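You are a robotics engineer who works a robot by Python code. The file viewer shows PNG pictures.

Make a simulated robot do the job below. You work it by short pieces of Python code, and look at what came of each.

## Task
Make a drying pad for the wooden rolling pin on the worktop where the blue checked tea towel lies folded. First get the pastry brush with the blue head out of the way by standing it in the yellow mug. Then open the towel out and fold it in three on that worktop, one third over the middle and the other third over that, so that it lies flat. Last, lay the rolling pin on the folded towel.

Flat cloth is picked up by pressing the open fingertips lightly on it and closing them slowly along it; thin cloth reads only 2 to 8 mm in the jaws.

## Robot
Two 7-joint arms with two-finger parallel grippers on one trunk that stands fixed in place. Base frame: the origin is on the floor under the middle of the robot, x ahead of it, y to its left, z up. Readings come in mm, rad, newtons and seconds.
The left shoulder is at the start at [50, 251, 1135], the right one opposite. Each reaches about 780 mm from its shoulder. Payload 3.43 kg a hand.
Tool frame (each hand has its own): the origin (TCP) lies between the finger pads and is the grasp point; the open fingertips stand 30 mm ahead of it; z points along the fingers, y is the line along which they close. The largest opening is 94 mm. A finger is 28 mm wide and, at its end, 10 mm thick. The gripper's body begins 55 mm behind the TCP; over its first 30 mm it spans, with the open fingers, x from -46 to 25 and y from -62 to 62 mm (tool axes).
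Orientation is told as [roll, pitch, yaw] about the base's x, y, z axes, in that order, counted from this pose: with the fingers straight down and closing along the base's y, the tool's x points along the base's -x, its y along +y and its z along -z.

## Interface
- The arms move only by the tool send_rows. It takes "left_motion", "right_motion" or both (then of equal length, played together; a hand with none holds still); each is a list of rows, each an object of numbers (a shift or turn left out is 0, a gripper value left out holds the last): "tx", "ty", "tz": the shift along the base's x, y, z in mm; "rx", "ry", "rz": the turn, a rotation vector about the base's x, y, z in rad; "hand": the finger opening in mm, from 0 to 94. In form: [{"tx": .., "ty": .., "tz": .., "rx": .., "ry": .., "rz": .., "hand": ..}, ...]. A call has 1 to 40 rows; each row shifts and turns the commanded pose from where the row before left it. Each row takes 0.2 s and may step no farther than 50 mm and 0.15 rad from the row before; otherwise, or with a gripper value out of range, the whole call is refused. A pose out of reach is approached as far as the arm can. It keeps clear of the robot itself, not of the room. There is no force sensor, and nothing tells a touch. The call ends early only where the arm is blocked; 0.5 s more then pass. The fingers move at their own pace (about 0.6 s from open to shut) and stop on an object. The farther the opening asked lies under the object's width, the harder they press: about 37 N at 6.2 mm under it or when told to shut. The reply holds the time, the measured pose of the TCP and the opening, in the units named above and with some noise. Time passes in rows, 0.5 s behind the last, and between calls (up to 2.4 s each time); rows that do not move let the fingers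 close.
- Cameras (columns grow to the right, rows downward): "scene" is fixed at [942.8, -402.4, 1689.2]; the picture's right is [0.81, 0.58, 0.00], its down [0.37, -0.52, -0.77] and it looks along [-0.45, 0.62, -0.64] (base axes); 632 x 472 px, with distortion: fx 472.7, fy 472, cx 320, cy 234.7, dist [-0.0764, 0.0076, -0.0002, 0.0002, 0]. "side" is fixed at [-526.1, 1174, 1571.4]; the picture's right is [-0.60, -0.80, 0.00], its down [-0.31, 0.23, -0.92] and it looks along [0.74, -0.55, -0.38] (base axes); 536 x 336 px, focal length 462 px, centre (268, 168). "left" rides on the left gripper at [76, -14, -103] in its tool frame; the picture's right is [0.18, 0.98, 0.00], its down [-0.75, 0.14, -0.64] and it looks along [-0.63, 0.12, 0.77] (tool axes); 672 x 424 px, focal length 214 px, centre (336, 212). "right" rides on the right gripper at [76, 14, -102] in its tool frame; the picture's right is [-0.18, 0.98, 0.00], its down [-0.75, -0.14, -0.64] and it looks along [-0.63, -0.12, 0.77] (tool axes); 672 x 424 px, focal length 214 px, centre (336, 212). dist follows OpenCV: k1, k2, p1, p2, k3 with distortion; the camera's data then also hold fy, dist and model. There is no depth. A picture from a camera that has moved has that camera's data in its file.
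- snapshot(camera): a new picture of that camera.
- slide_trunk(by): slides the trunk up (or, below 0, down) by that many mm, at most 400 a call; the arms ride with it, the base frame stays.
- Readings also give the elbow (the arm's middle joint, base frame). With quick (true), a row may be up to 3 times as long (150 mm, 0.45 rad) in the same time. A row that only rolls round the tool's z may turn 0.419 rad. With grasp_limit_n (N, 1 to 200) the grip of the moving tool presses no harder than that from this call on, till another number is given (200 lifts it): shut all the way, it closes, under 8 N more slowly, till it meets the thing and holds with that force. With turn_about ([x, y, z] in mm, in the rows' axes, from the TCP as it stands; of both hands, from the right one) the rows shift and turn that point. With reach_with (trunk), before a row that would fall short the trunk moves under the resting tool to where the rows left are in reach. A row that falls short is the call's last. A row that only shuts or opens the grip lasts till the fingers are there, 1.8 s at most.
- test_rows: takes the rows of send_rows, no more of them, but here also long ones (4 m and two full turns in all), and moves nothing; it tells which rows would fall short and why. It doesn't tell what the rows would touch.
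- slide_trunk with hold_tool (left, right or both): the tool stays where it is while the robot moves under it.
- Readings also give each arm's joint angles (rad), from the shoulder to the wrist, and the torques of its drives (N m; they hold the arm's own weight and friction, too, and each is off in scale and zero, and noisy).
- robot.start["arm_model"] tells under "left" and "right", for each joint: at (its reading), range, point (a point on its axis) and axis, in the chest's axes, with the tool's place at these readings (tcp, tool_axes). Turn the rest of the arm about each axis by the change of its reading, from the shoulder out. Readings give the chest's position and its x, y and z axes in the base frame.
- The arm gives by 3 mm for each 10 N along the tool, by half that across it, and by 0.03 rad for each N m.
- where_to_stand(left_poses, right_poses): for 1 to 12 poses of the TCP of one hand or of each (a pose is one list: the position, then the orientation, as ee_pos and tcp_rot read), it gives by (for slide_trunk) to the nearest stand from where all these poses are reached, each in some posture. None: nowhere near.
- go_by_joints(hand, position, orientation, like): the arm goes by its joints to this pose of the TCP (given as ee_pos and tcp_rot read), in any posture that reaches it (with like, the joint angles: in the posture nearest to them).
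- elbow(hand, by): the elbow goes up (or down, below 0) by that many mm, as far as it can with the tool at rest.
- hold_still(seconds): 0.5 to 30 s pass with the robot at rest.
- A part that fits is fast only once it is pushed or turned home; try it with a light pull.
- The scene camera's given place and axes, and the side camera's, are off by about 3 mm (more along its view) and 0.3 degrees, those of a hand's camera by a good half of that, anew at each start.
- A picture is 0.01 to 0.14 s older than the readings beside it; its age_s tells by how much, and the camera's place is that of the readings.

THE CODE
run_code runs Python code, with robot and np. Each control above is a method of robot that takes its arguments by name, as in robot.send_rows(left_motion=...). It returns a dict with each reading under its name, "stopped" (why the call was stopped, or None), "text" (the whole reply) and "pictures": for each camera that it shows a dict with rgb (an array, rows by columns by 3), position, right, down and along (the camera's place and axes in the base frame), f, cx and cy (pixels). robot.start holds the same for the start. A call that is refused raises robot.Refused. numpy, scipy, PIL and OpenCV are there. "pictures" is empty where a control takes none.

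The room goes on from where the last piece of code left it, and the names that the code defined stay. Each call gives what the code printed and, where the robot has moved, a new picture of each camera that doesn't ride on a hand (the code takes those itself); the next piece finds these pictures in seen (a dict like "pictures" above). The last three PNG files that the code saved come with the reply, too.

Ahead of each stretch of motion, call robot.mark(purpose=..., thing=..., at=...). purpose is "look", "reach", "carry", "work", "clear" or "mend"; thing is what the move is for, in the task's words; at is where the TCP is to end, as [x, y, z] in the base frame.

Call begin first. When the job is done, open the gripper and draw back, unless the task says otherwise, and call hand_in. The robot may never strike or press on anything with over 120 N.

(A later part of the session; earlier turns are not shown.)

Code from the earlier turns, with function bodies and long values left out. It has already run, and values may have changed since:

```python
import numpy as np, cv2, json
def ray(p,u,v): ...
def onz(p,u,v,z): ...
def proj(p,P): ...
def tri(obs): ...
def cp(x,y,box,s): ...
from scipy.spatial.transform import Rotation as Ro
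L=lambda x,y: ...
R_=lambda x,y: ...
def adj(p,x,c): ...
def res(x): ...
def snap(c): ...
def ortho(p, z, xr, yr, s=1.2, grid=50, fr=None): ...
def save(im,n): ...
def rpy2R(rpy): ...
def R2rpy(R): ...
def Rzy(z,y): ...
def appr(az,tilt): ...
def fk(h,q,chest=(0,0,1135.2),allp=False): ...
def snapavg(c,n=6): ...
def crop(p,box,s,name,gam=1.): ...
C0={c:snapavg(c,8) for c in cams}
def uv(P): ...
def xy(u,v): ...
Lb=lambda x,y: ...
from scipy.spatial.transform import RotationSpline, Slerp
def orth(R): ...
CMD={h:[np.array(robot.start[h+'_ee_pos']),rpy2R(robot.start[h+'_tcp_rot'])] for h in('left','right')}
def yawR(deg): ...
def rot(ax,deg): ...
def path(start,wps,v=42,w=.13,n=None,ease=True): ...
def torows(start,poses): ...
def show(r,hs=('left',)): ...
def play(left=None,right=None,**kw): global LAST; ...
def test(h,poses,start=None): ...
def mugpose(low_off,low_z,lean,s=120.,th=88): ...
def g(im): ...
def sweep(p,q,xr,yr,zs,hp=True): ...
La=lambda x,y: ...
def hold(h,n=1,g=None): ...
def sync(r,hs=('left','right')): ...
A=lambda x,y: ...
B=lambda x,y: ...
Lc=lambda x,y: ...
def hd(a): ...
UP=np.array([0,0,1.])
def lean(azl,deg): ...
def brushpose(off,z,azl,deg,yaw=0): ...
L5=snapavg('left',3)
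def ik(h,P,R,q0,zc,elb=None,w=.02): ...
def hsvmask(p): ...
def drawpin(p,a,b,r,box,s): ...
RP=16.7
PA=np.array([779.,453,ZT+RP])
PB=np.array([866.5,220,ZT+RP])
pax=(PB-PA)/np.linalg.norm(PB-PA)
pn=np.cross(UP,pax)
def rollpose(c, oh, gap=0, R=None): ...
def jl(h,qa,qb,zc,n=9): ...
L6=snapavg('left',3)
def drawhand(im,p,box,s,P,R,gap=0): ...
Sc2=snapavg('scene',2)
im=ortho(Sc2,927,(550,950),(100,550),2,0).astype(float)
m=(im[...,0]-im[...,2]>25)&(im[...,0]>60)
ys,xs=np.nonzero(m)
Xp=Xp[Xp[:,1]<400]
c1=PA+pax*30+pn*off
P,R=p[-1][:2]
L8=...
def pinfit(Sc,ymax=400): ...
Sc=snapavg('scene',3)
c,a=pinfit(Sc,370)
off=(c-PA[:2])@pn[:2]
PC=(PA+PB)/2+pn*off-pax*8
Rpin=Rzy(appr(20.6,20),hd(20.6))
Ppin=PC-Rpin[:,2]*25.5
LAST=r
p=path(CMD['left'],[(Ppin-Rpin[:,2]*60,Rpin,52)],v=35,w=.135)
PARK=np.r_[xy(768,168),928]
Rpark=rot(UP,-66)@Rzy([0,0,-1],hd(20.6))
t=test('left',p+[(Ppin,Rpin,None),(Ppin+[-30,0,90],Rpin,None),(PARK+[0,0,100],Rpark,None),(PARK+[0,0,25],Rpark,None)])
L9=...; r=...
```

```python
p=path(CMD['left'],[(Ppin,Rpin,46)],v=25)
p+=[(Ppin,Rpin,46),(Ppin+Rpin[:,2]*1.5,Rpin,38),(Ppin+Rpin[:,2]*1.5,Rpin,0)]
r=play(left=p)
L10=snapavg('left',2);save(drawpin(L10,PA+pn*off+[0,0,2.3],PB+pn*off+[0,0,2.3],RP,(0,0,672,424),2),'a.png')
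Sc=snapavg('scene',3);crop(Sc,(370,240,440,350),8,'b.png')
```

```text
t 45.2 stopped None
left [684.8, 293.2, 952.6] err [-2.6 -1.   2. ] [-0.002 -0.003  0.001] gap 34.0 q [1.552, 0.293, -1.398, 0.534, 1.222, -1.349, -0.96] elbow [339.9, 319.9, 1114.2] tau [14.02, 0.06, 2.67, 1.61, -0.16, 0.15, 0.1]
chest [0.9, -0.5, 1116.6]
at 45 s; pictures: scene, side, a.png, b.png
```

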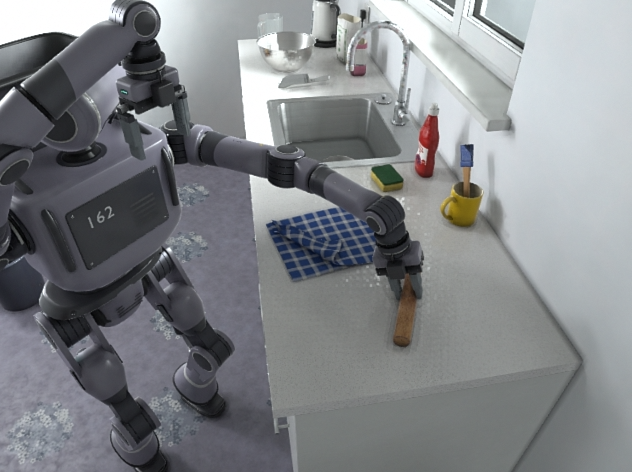

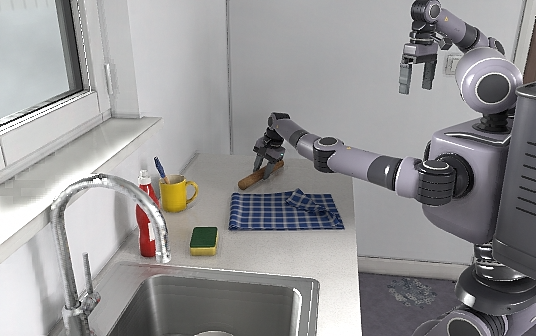

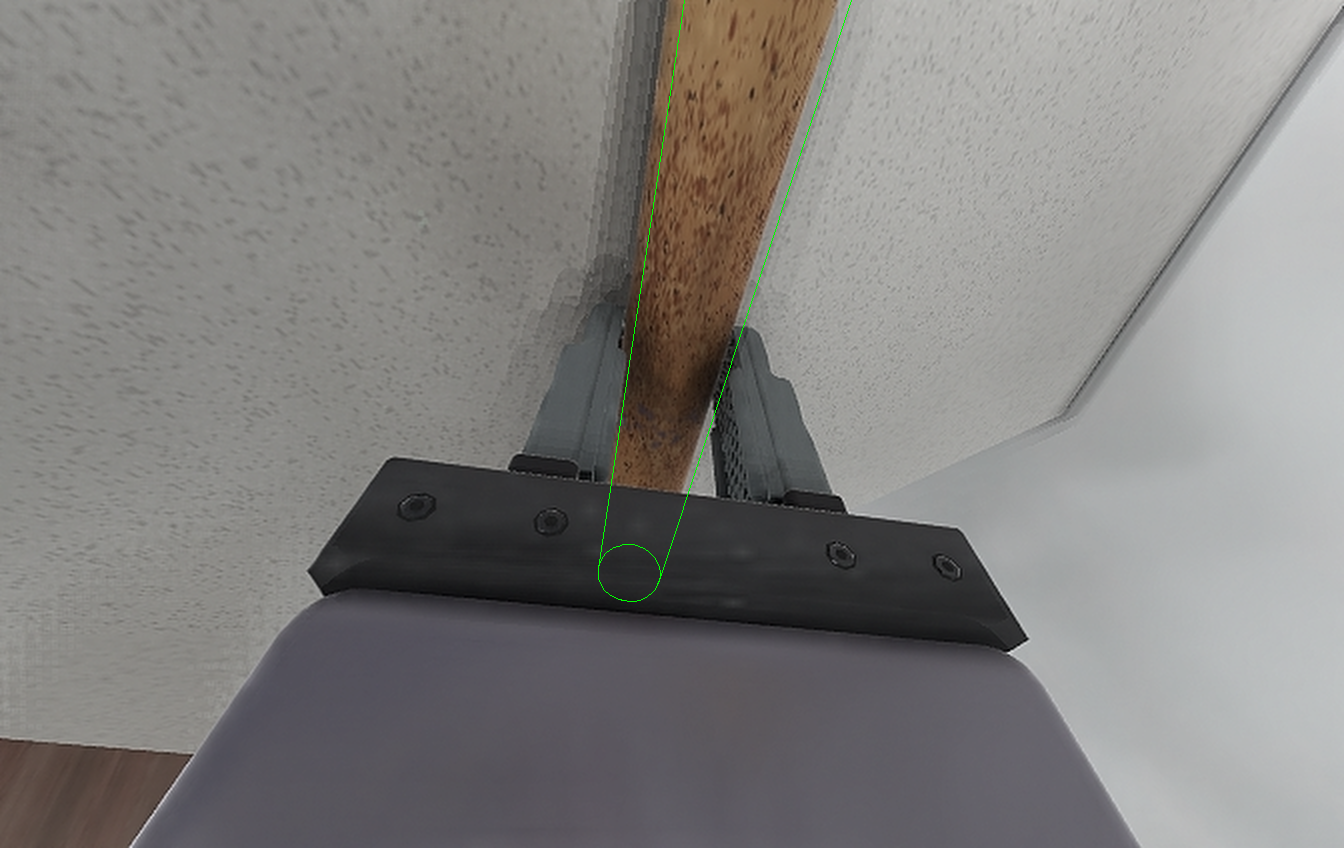

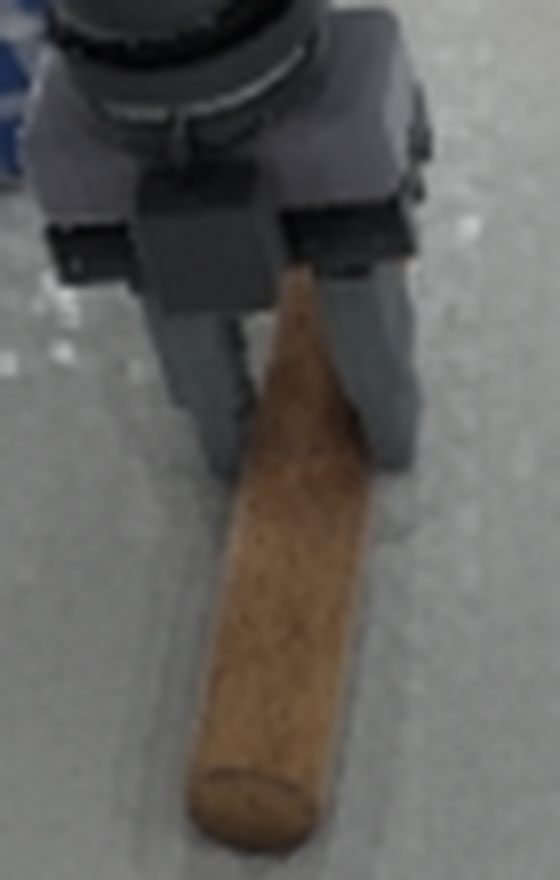

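```python
PARK=np.r_[xy(764,170),953.]
Rm=Slerp([0,1],Ro.from_matrix([Rpin,Rpark]))
P,R=CMD['left']
pc=path(CMD['left'],[(P+[-22,-2,55],R),([450,420,1040],Rm(.5).as_matrix()),(PARK+[22,-14,60],Rm(.97).as_matrix()),(PARK+[0,0,10],Rpark)],v=44)
pc+=[(PARK+[0,0,3],Rpark,None),(PARK,Rpark,None)]
print(len(pc));test('left',pc)
Rt=yawR(155)
nxt=[(PARK+[0,0,80],Rpark,None),(np.array([290,325,1030.]),Rt,None),(np.array([290,325,948.]),Rt,None),(np.array([330,300,1200.]),Rt,None),(np.array([420,220,1560.]),Rzy(appr(10,90),-UP),None),(np.array([420,220,1560.]),Rzy(appr(10,90),UP),None)]
test('left',[pc[-1]]+nxt[:5]);test('left',[pc[-1]]+nxt[:4]+nxt[5:])
print(Rt)
```

```text
18
18 every row is in reach
6 left hand would fall short: row 6 (row 6: joint 6, 7 at its end (1 is at the shoulder); short by 262.0 mm and 1.222 rad; another posture of the arm reaches the last pose; with reach_with the robot looks for a place from which the rows are in reach)
6 every row is in reach
[[ 0.90630779 -0.42261826  0.        ]
 [-0.42261826 -0.90630779  0.        ]
 [ 0.          0.         -1.        ]]
at 45 s; pictures: scene, side
```

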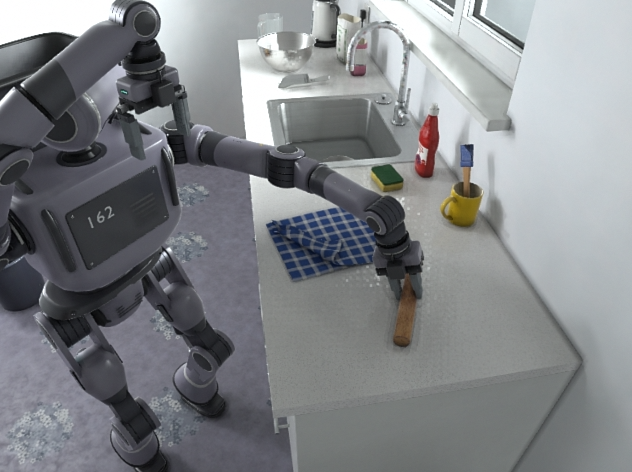

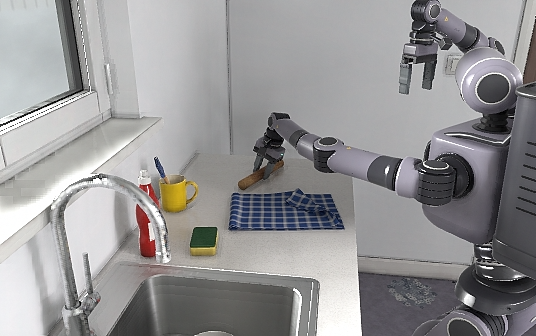

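```python
robot.mark(purpose='carry',thing='wooden rolling pin: off the place where the towel is to be laid out',at=[float(a) for a in PARK.round()])
r=play(left=pc)
L11=snapavg('left',2);crop(L11,(0,0,672,424),2,'a.png',.85)
Sc=snapavg('scene',3);Sd=snapavg('side',3)
save(np.hstack([crop(Sc,(250,130,370,230),6,None),crop(Sd,(220,200,340,300),6,None)]),'b.png')
```

```text
t 49.2 stopped None
left [205.0, 579.4, 954.3] err [-1.7 -0.3  1.3] [-0.003 -0.004  0.001] gap 34.0 q [1.529, 2.08, -1.457, 1.943, 1.62, -1.632, -2.498] elbow [-78.7, 521.2, 1124.8] tau [0.8, 0.42, 5.56, -0.59, 0.21, 0.06, 0.07]
chest [0.0, -0.3, 1117.0]
at 49 s; pictures: scene, side, a.png, b.png
```

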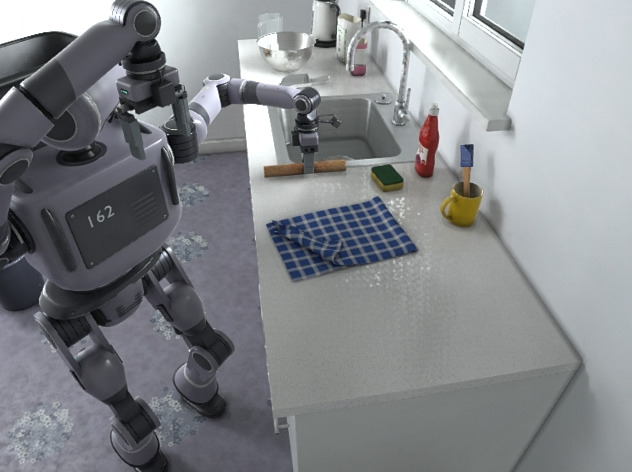

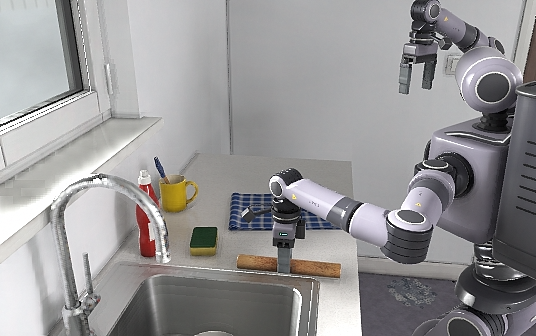

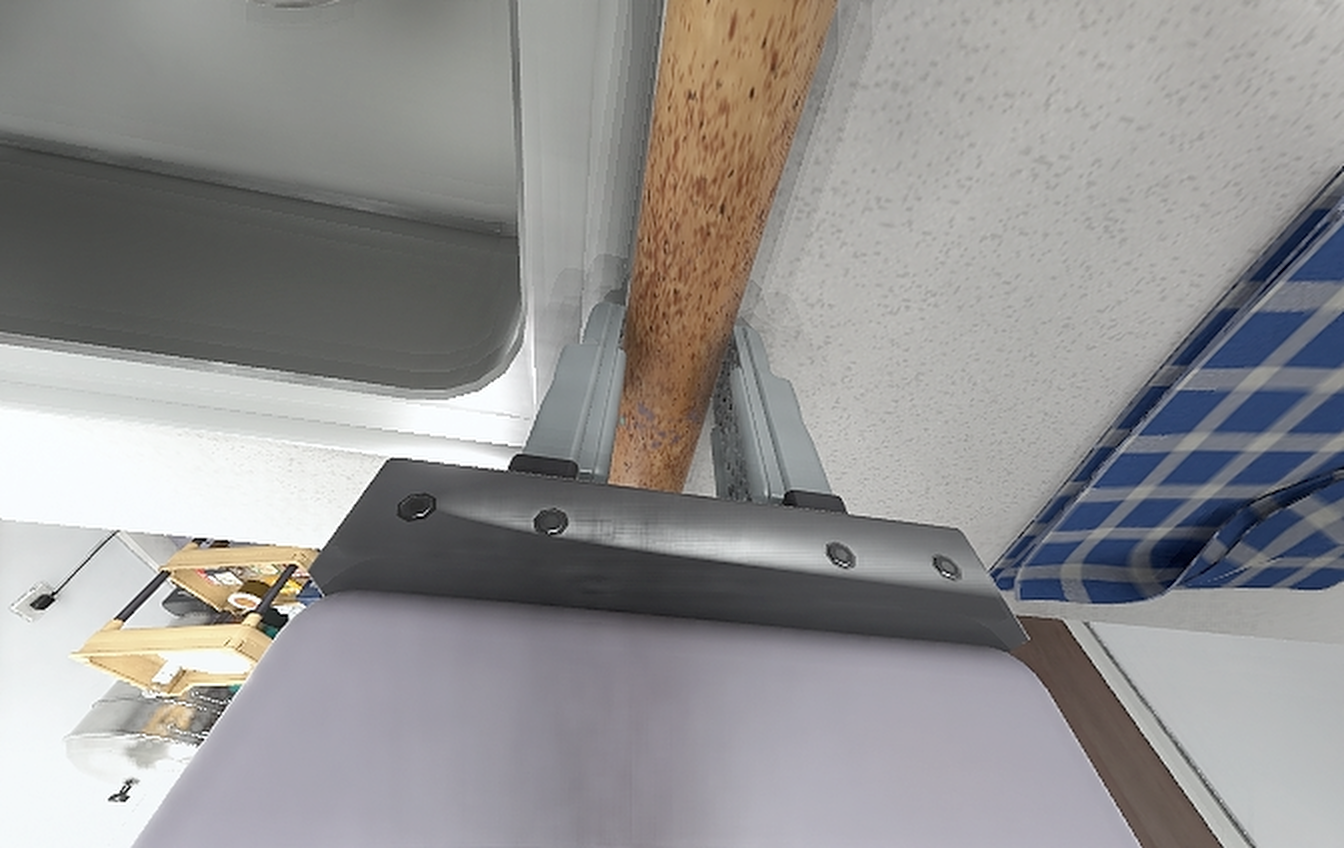

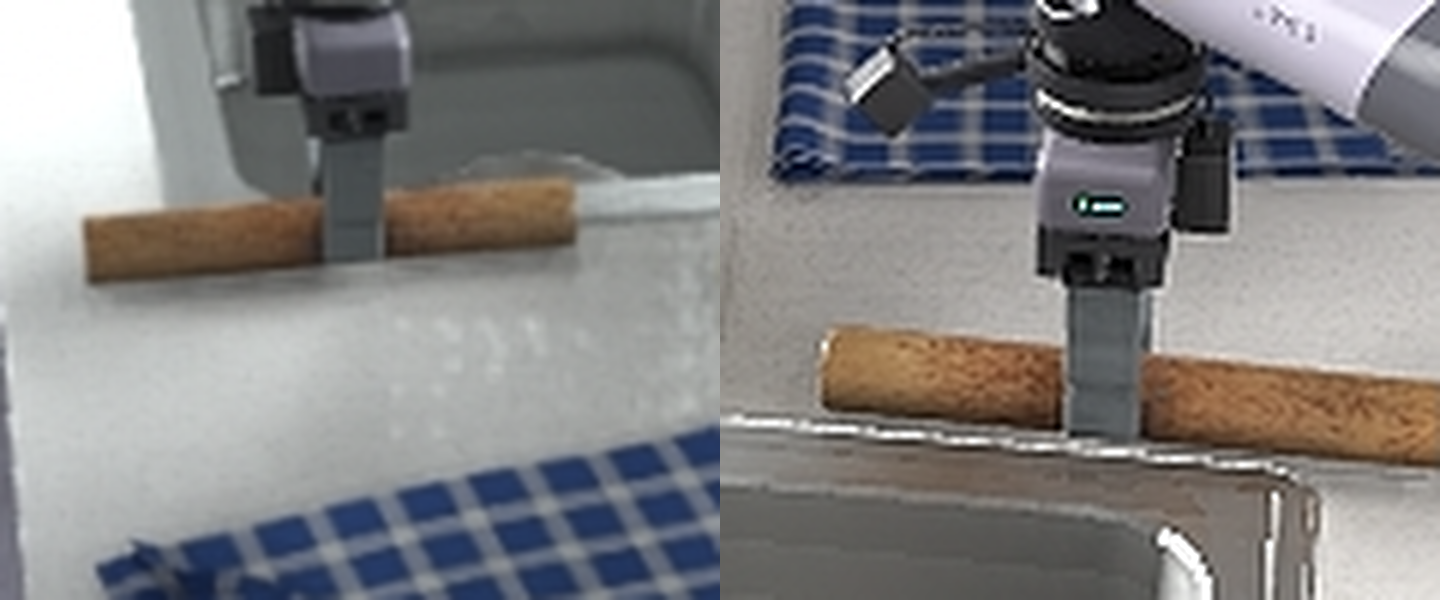

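```python
P,R=CMD['left']
robot.mark(purpose='clear',thing='wooden rolling pin',at=[float(a) for a in (P+[0,0,50]).round()])
p=[(P-[0,0,2],R,None),(P-[0,0,2],R,52)]
r=play(left=p)
L12=snapavg('left',3)
robot.mark(purpose='reach',thing='blue checked tea towel, its raised top corner',at=[288,325,949])
Rt=yawR(-25)
p=path(CMD['left'],[(P+[2,-4,50],R,52),([255,440,1035],yawR(-75),50),([288,325,1000],Rt,50)],v=44,w=.135)
t=test('left',p)
if 'every row' in t['text']:
    r=play(left=p)
    L13=snapavg('left',5);crop(L13,(0,0,672,424),2,'a.png',.8);crop(L13,(250,130,450,270),6,'b.png',.7)
```

```text
t 49.8 stopped None
left [205.0, 578.7, 952.2] err [-1.7 -1.   1.2] [-0.004 -0.003  0.001] gap 51.9 q [1.527, 2.08, -1.461, 1.941, 1.62, -1.628, -2.499] elbow [-78.7, 521.2, 1124.8] tau [0.38, 1.41, 5.05, 0.28, -0.05, 0.19, 0.15]
chest [0.0, -0.3, 1117.0]
17 every row is in reach
t 53.7 stopped None
left [287.0, 324.5, 1000.3] err [-1.  -0.5  0.3] [ 0.005 -0.    -0.002] gap 49.9 q [1.114, 1.384, -0.773, 2.372, 1.763, -1.874, 0.543] elbow [117.0, 540.8, 1100.6] tau [4.8, 4.49, 3.59, -1.14, -0.02, 0.22, 0.05]
chest [0.4, -0.2, 1119.7]
at 54 s; pictures: scene, side, a.png, b.png
```

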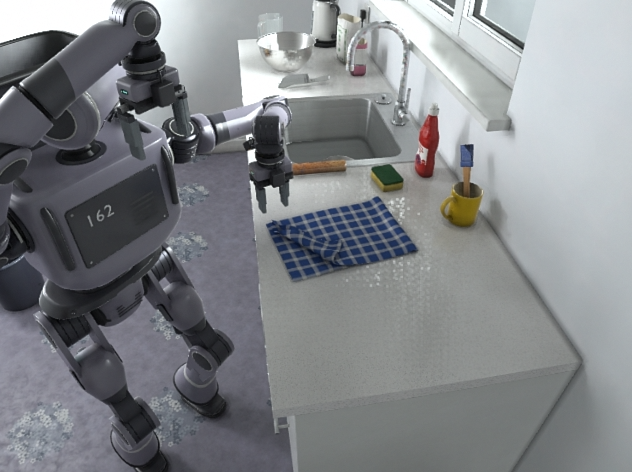

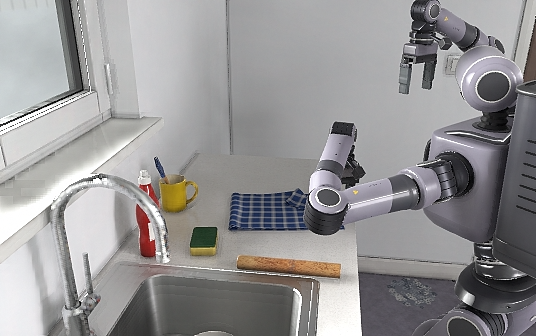

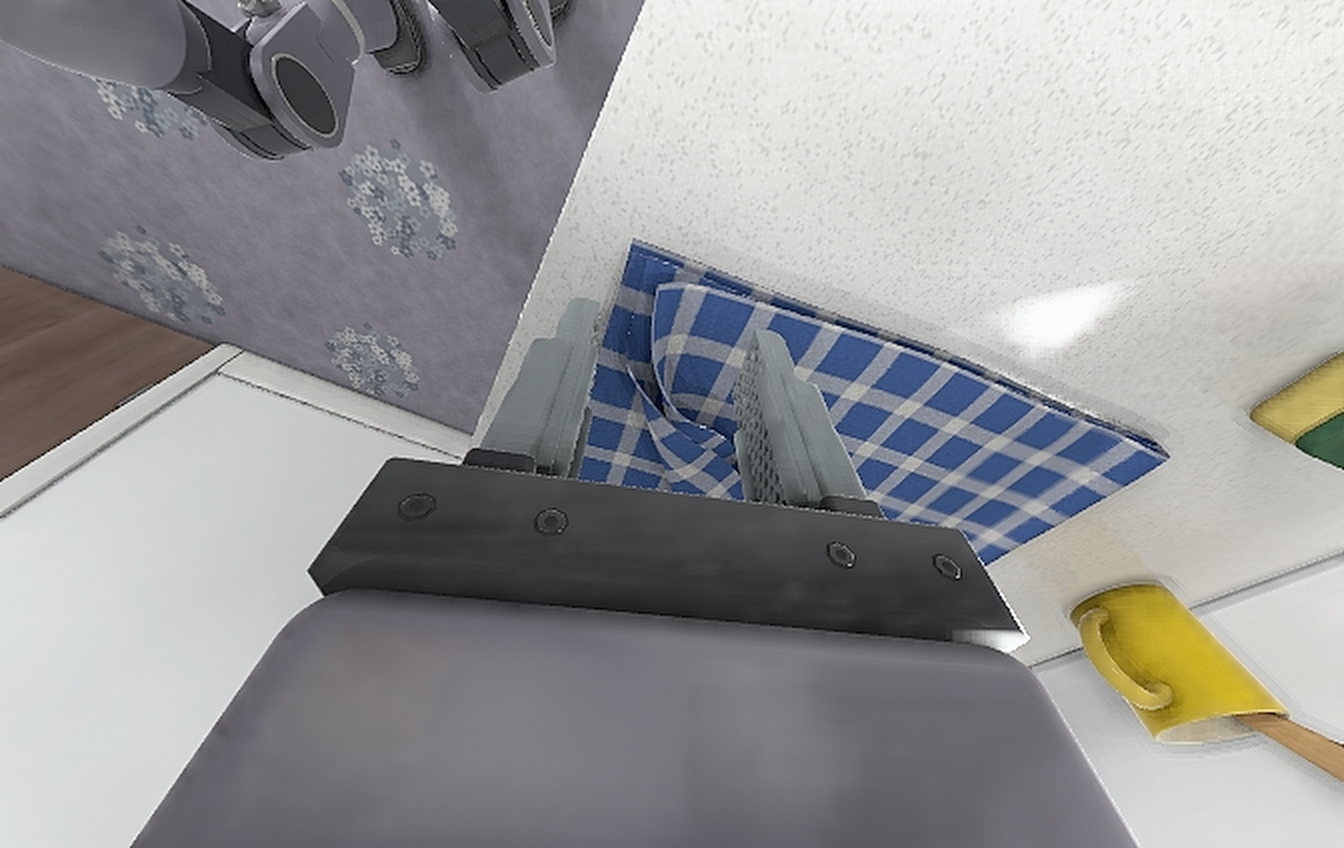

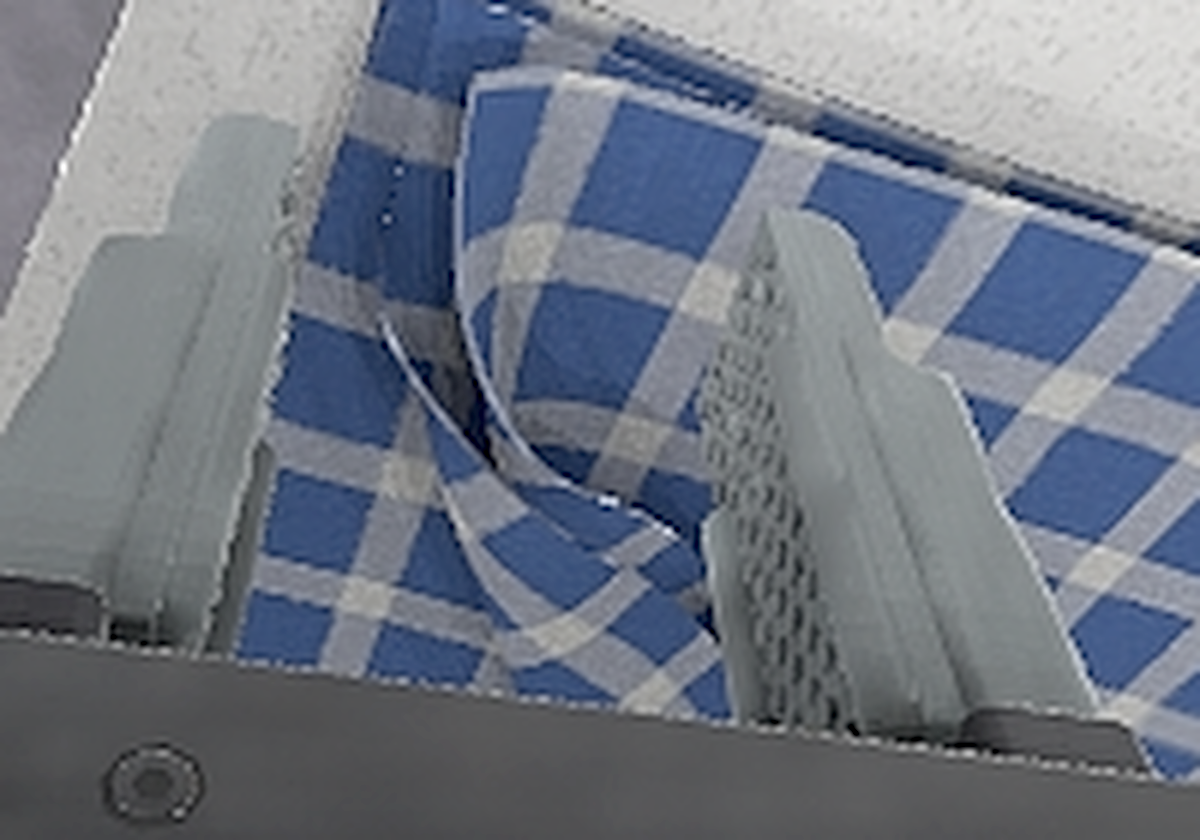

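```python
crop(L13,(300,112,390,232),9,'a.png',.65)
crop(C0['right'],(445,42,505,122),13,'b.png',.65)
crop(C0['scene'],(262,212,322,252),16,'c.png',.6)
```

```text
at 54 s; pictures: a.png, b.png, c.png
```

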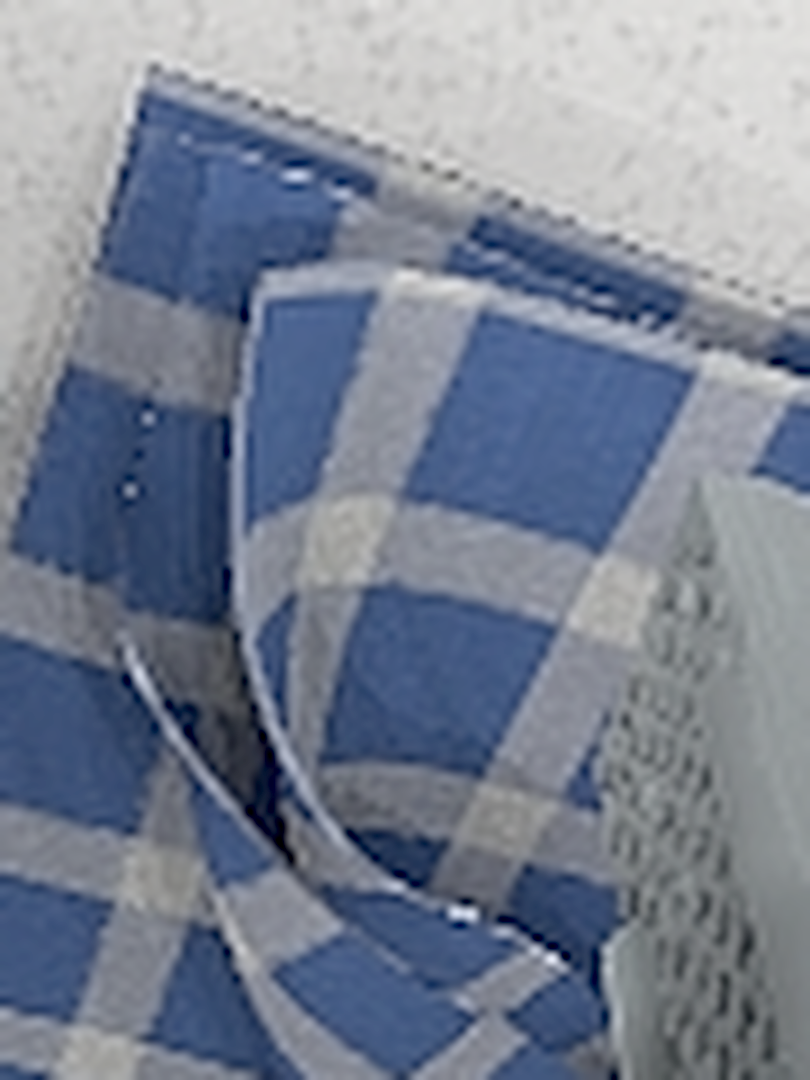

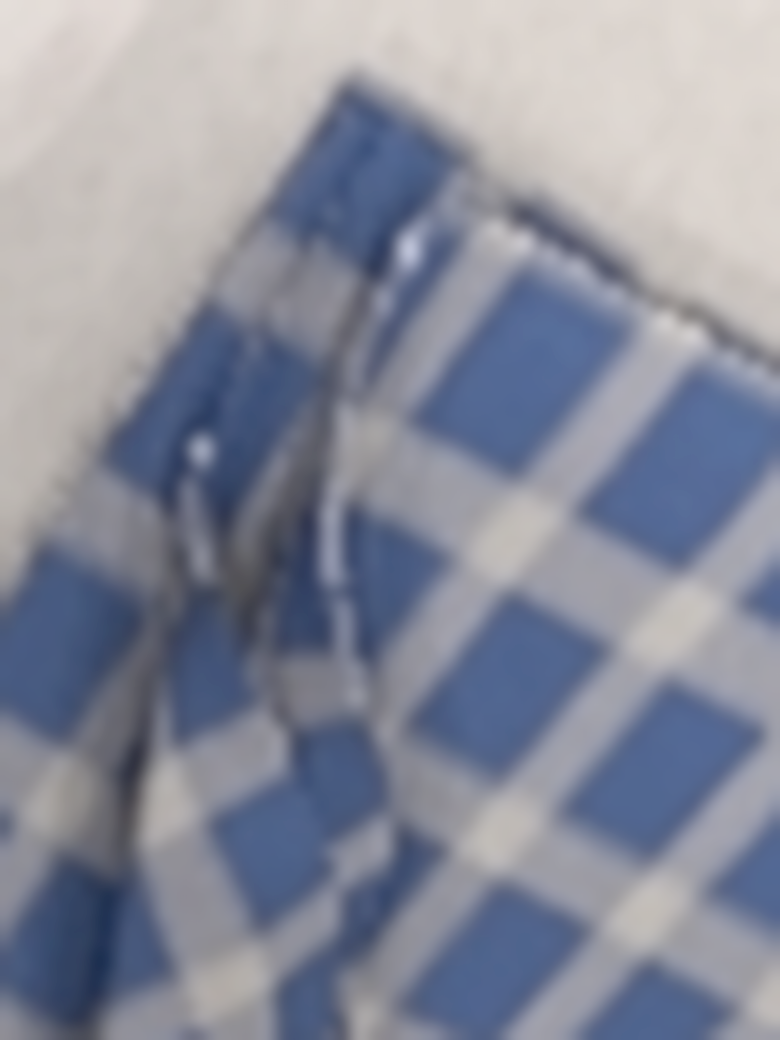

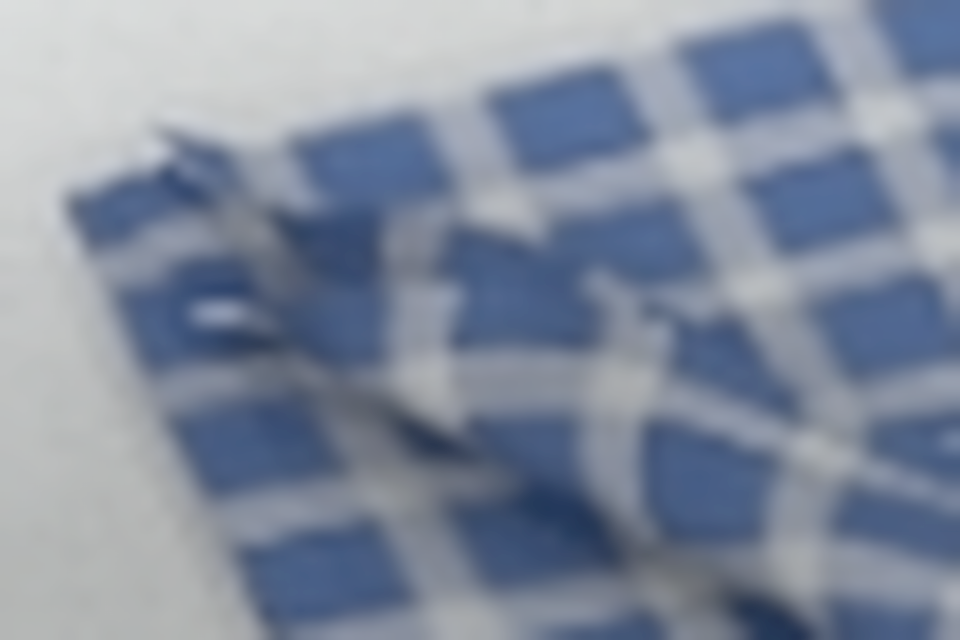

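```python
a=lambda x,y:(L13,*cp(x,y,(300,112),9));b=lambda x,y:(C0['right'],*cp(x,y,(445,42),13));c_=lambda x,y:(C0['scene'],*cp(x,y,(262,212),16));d=lambda x,y:(C0['left'],*cp(x,y,(185,0),7))
Q={'L1 corner':[a(148,68),b(352,70),c_(62,200),d(497,55)],
'L4 corner':[a(258,275),b(420,195),c_(158,124),d(515,165)],
'L4 s1':[a(238,590),b(343,450),d(463,325),c_(250,205)],
'L4 s2':[a(352,850),b(350,685),c_(418,208),d(490,525)],
'L4 x11':[a(345,540),b(370,435),d(530,375)],
'L4 x21':[a(615,600),b(510,548),d(665,485)],
'L4 left a':[a(438,280),b(500,225),d(603,240)],
'L4 left b':[a(745,380),b(670,322),d(740,372)],
'L3 s2':[a(150,690),b(195,545),c_(225,315),d(410,390)],
'L3 s3':[a(318,898),b(272,732),c_(428,288),d(458,552)],
'L2 x':[a(165,872),b(68,805),c_(385,490),d(385,570)]}
Pt=CMD['left'][0]
for k,o in Q.items():
    X,e=tri(o);X2,_=tri([q for q in o if q[0] is not C0['scene']]);print(k,X,e,X2,'tool',(Rt.T@(X-Pt))[:2].round(1))
print('L3 corner',onz(*a(175,135),916).round(1),(Rt.T@(onz(*a(175,135),916)-Pt))[:2].round(1))
```

```text
L1 corner [263.2 314.4 909.1] [1.0, 1.0, 0.6, 0.3] [263.4 314.2 907.5] tool [ 18.  -20.1]
L4 corner [278.6 321.2 925.9] [0.7, 2.7, 2.2, 0.7] [279.4 320.7 921.4] tool [ 6.9 -7.4]
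L4 s1 [307.2 311.5 931.1] [0.3, 1.4, 1.2, 0.2] [307.3 311.5 930.8] tool [-23.1  -4.1]
L4 s2 [338.3 316.5 939.4] [1.9, 2.2, 2.0, 1.4] [340.  316.2 935.3] tool [-49.2  13.6]
L4 x11 [311.9 321.6 917.4] [0.3, 1.4, 1.6] [311.9 321.6 917.4] tool [-23.1   7. ]
L4 x21 [330.  349.  912.6] [0.7, 1.8, 1.2] [330.  349.  912.6] tool [-27.9  39.5]
L4 left a [287.3 336.6 914.5] [0.7, 0.7, 0.9] [287.3 336.6 914.5] tool [ 5.5 10.2]
L4 left b [304.7 365.1 914.9] [0.8, 0.7, 0.1] [304.7 365.1 914.9] tool [ 1.8 43.4]
L3 s2 [319.  296.1 924.1] [1.9, 1.1, 3.5, 2.0] [320.7 296.7 921.7] tool [-40.3 -13.1]
L3 s3 [346.3 308.8 933.5] [0.9, 1.4, 0.9, 0.3] [347.2 308.6 931.6] tool [-59.7  10. ]
L2 x [356.5 286.1 912.7] [2.3, 1.5, 1.7, 1.4] [357.8 286.2 910.4] tool [-78.5  -6.3]
L3 corner [266.8 316.4 916. ] [ 15.6 -16.7]
at 54 s; pictures: none, as the robot has not moved
```

```python
ims=[]
for p_,g_ in[(L5,90),(L9,52),(L6,0)]:
    ims.append(crop(p_,(245,135,425,215),7,None))
save(np.vstack(ims[:2]),'a.png');save(ims[2],'b.png')
P=np.array(LAST['left_ee_pos']);R=rpy2R(LAST['left_tcp_rot'])
for g_ in(90,52,0):
    print(g_,[((proj(L13,P+R@[x,s*g_/2,30])[0]-[245,135]+.5)*7-.5).round() for s in(-1,1) for x in(14,-14)])
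```

```text
90 [array([172.,  93.]), array([174., 349.]), array([1107.,  256.]), array([1009.,  479.])]
52 [array([381., 129.]), array([360., 378.]), array([921., 224.]), array([842., 453.])]
0 [array([657., 178.]), array([606., 416.]), array([657., 178.]), array([606., 416.])]
at 54 s; pictures: a.png, b.png
```

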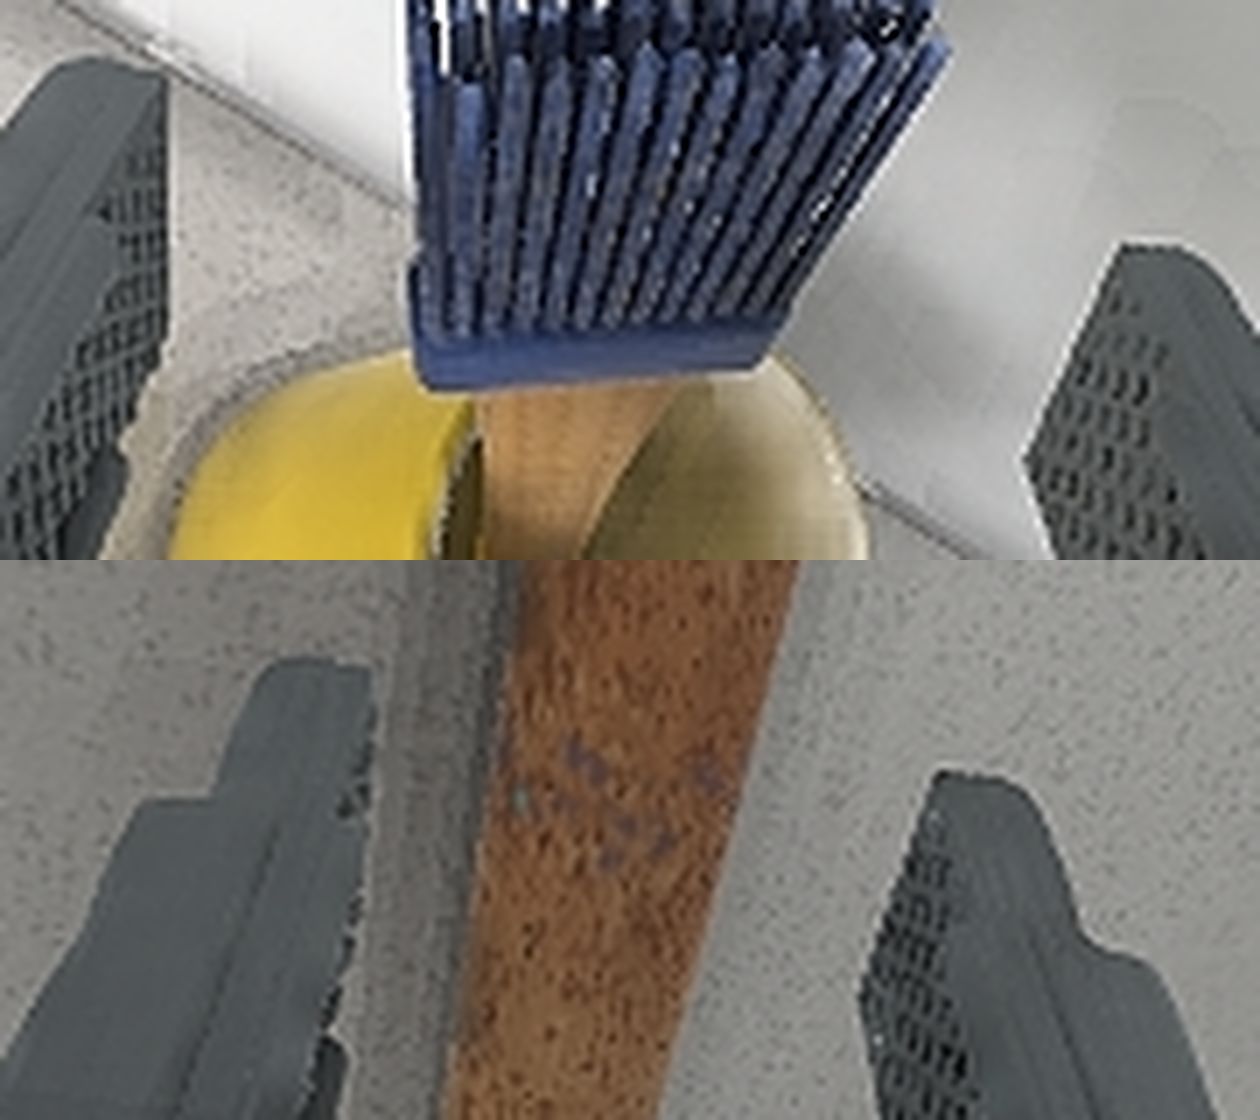

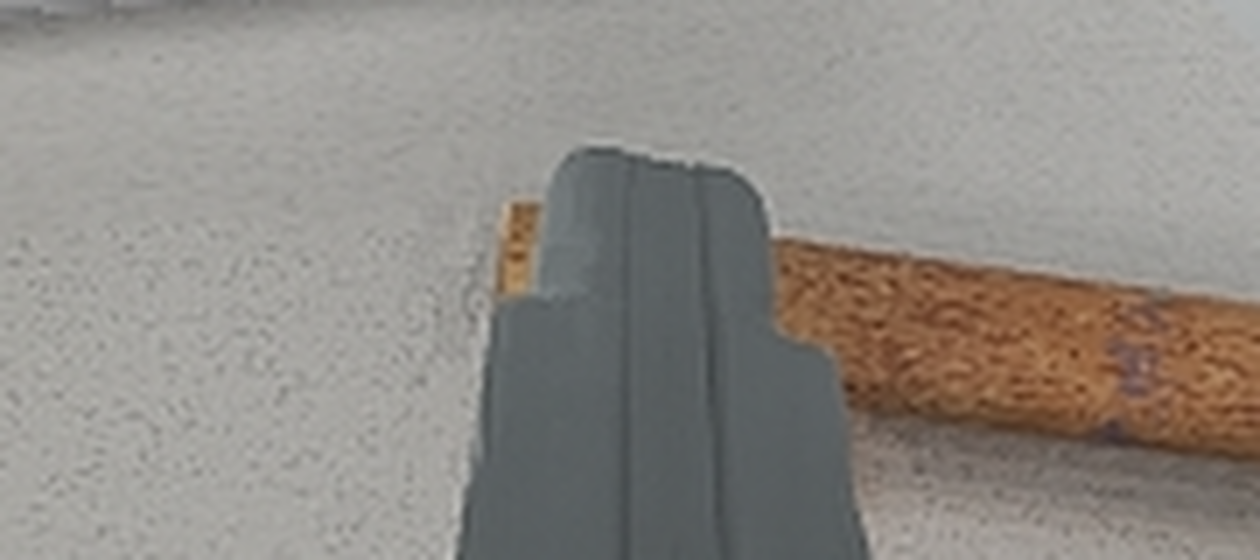

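```python
Rc=rot(Rt[:,0],0)@Rt
for sg in(1,-1):
    Rx=rot(Rt[:,0],6*sg)@Rt
    if Rx[2,1]<0: Rc=Rx
tip=Pt+Rt[:,0]*(-4)+Rt[:,1]*4;tip[2]=917.0
Pc=tip-Rc[:,2]*30;print(Pc,Rc.round(2))
p=path(CMD['left'],[(Pc+[0,0,18],Rc,33),(Pc,Rc,33)],v=18)
r=play(left=p)
L14=snapavg('left',4);crop(L14,(250,110,430,260),7,'a.png',.65)
Sc=snapavg('scene',3);crop(Sc,(255,200,325,255),14,'b.png',.6)
```

```text
[294.64097332 329.77680691 946.83565686] [[-0.91  0.42 -0.04]
 [ 0.42  0.9  -0.09]
 [ 0.   -0.1  -0.99]]
t 55.2 stopped None
left [291.7, 330.8, 947.7] err [-2.9  1.   0.9] [ 0.002  0.    -0.003] gap 32.7 q [0.951, 1.471, -0.853, 2.325, 1.693, -1.644, 0.403] elbow [95.0, 550.7, 1104.7] tau [4.17, 6.23, 3.85, -0.04, 0.31, 0.18, 0.08]
chest [0.5, -0.3, 1119.7]
at 55 s; pictures: scene, side, a.png, b.png
```

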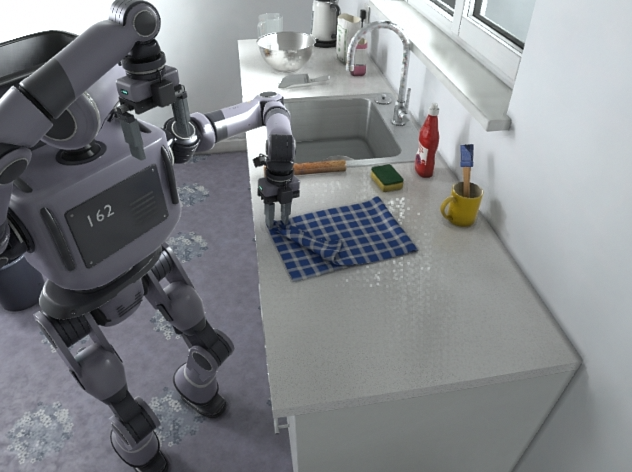

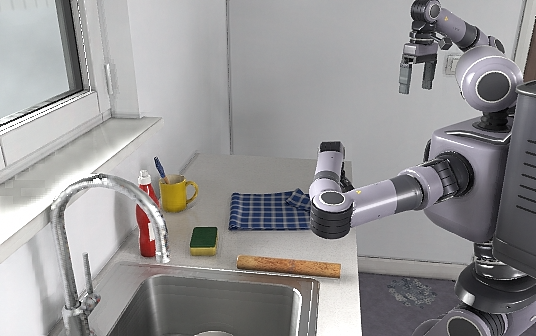

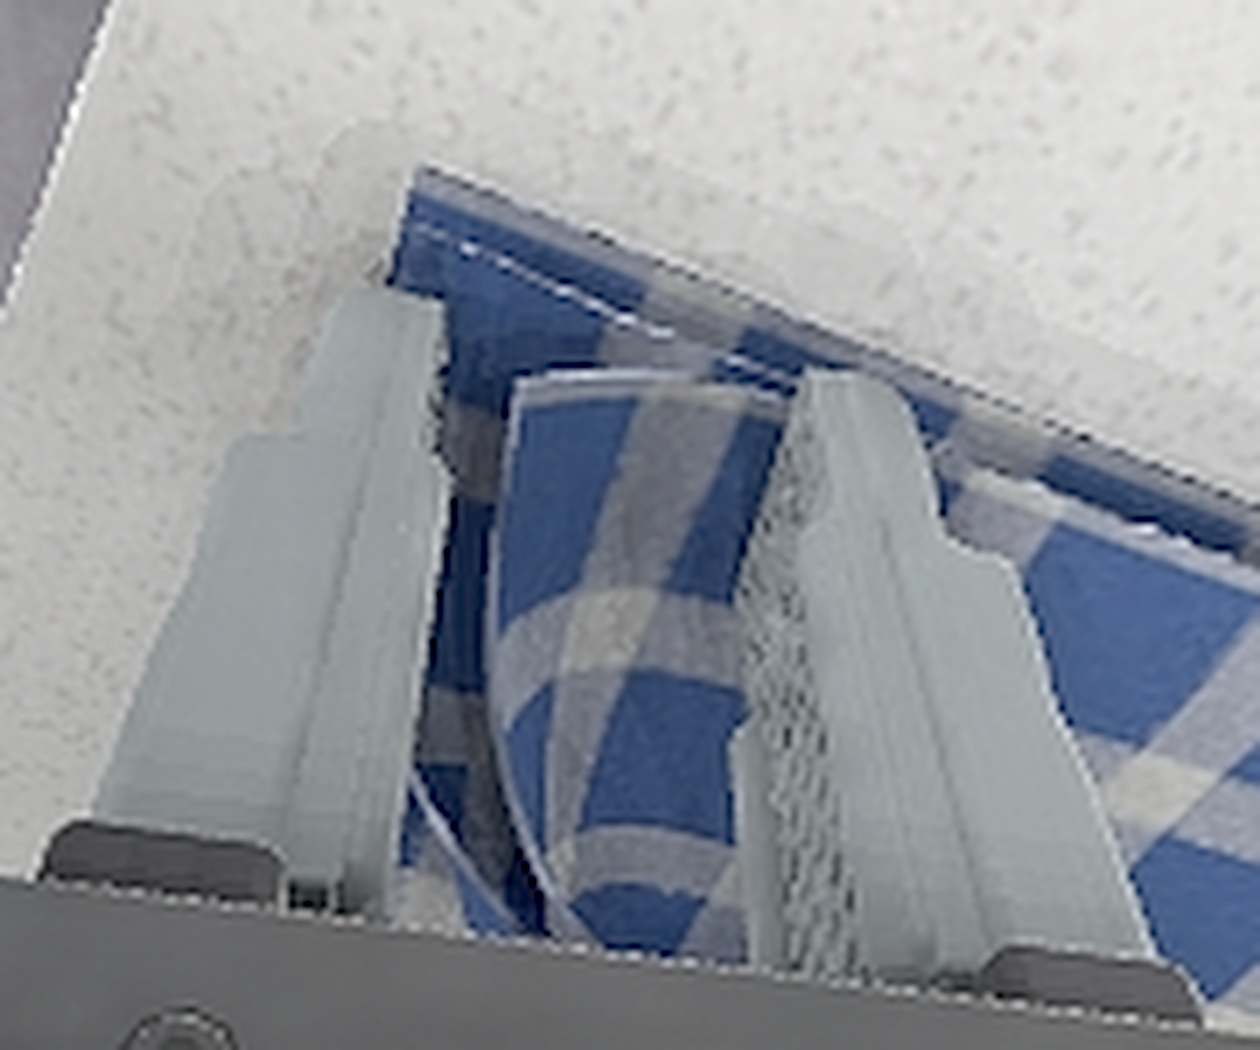

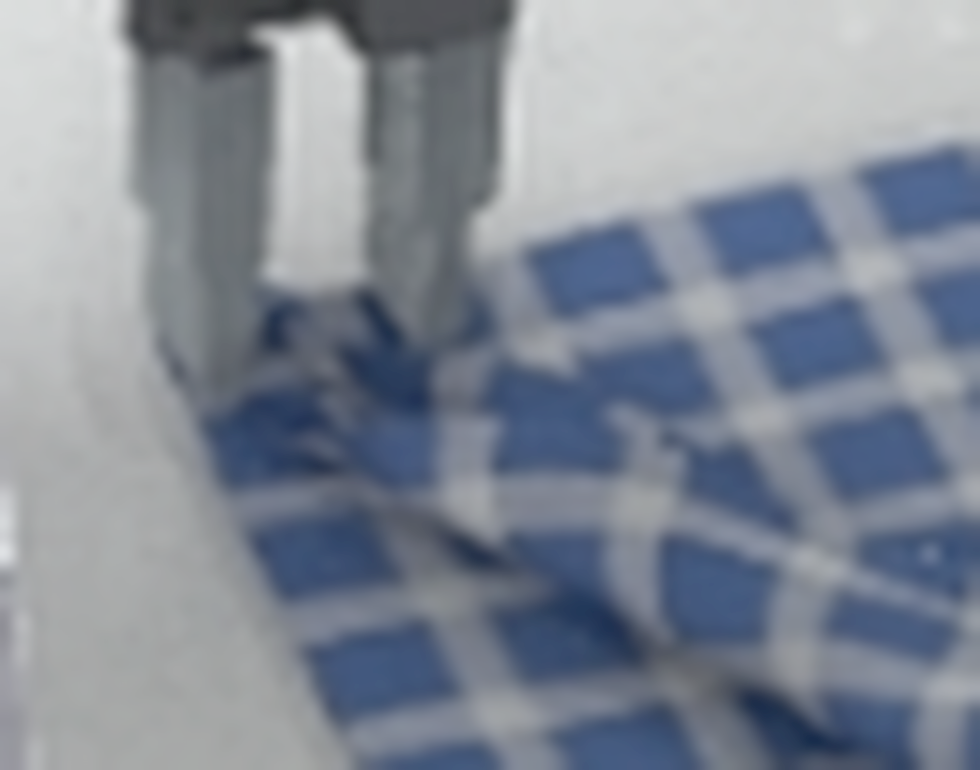

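```python
e_=lambda x,y:(L14,*cp(x,y,(250,110),7))
P=np.array(LAST['left_ee_pos']);R=rpy2R(LAST['left_tcp_rot'])
for k,o in {'L4c':[a(258,275),e_(515,380)],'L3c':[a(172,132),e_(412,225)],'x11':[a(345,540),e_(607,632)],'L1c':[a(148,68),e_(420,168)],'left a':[a(438,272),e_(705,382)]}.items():
    X,e=tri(o);print(k,X,e,(R.T@(X-P)).round(1))
P,R=CMD['left']
p=[(P-[0,0,1.0],R,33),(P-[0,0,1.2],R,27),(P-[0,0,1.2],R,21),(P-[0,0,1.2],R,15),(P-[0,0,1.0],R,9),(P-[0,0,.8],R,0),(P-[0,0,.8],R,0)]
r=play(left=p)
L15=snapavg('left',4);crop(L15,(250,110,430,260),7,'a.png',.65)
Sc=snapavg('scene',3);crop(Sc,(255,200,325,255),14,'b.png',.6)
```

```text
L4c [285.2 319.4 907.6] [0.3, 0.3] [ 1.  -8.9 41.2]
L3c [266.9 315.6 912.3] [0.7, 0.7] [ 16.  -20.5  37.7]
x11 [316.6 321.1 909.3] [0.7, 0.7] [-26.7   5.7  38. ]
L1c [266.5 312.3 893.3] [0.0, 0.0] [ 14.9 -21.7  56.9]
left a [293.2 337.2 899.1] [0.5, 0.5] [ 1.3 11.4 47.7]
t 62.1 stopped None
left [291.8, 329.6, 947.3] err [-2.8 -0.2  1.3] [ 0.004 -0.001 -0.003] gap 1.8 q [0.949, 1.471, -0.853, 2.328, 1.689, -1.642, 0.405] elbow [95.0, 550.7, 1104.7] tau [4.82, 5.67, 4.15, -0.49, 0.34, 0.08, 0.01]
chest [0.5, -0.2, 1119.7]
at 62 s; pictures: scene, side, a.png, b.png
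```

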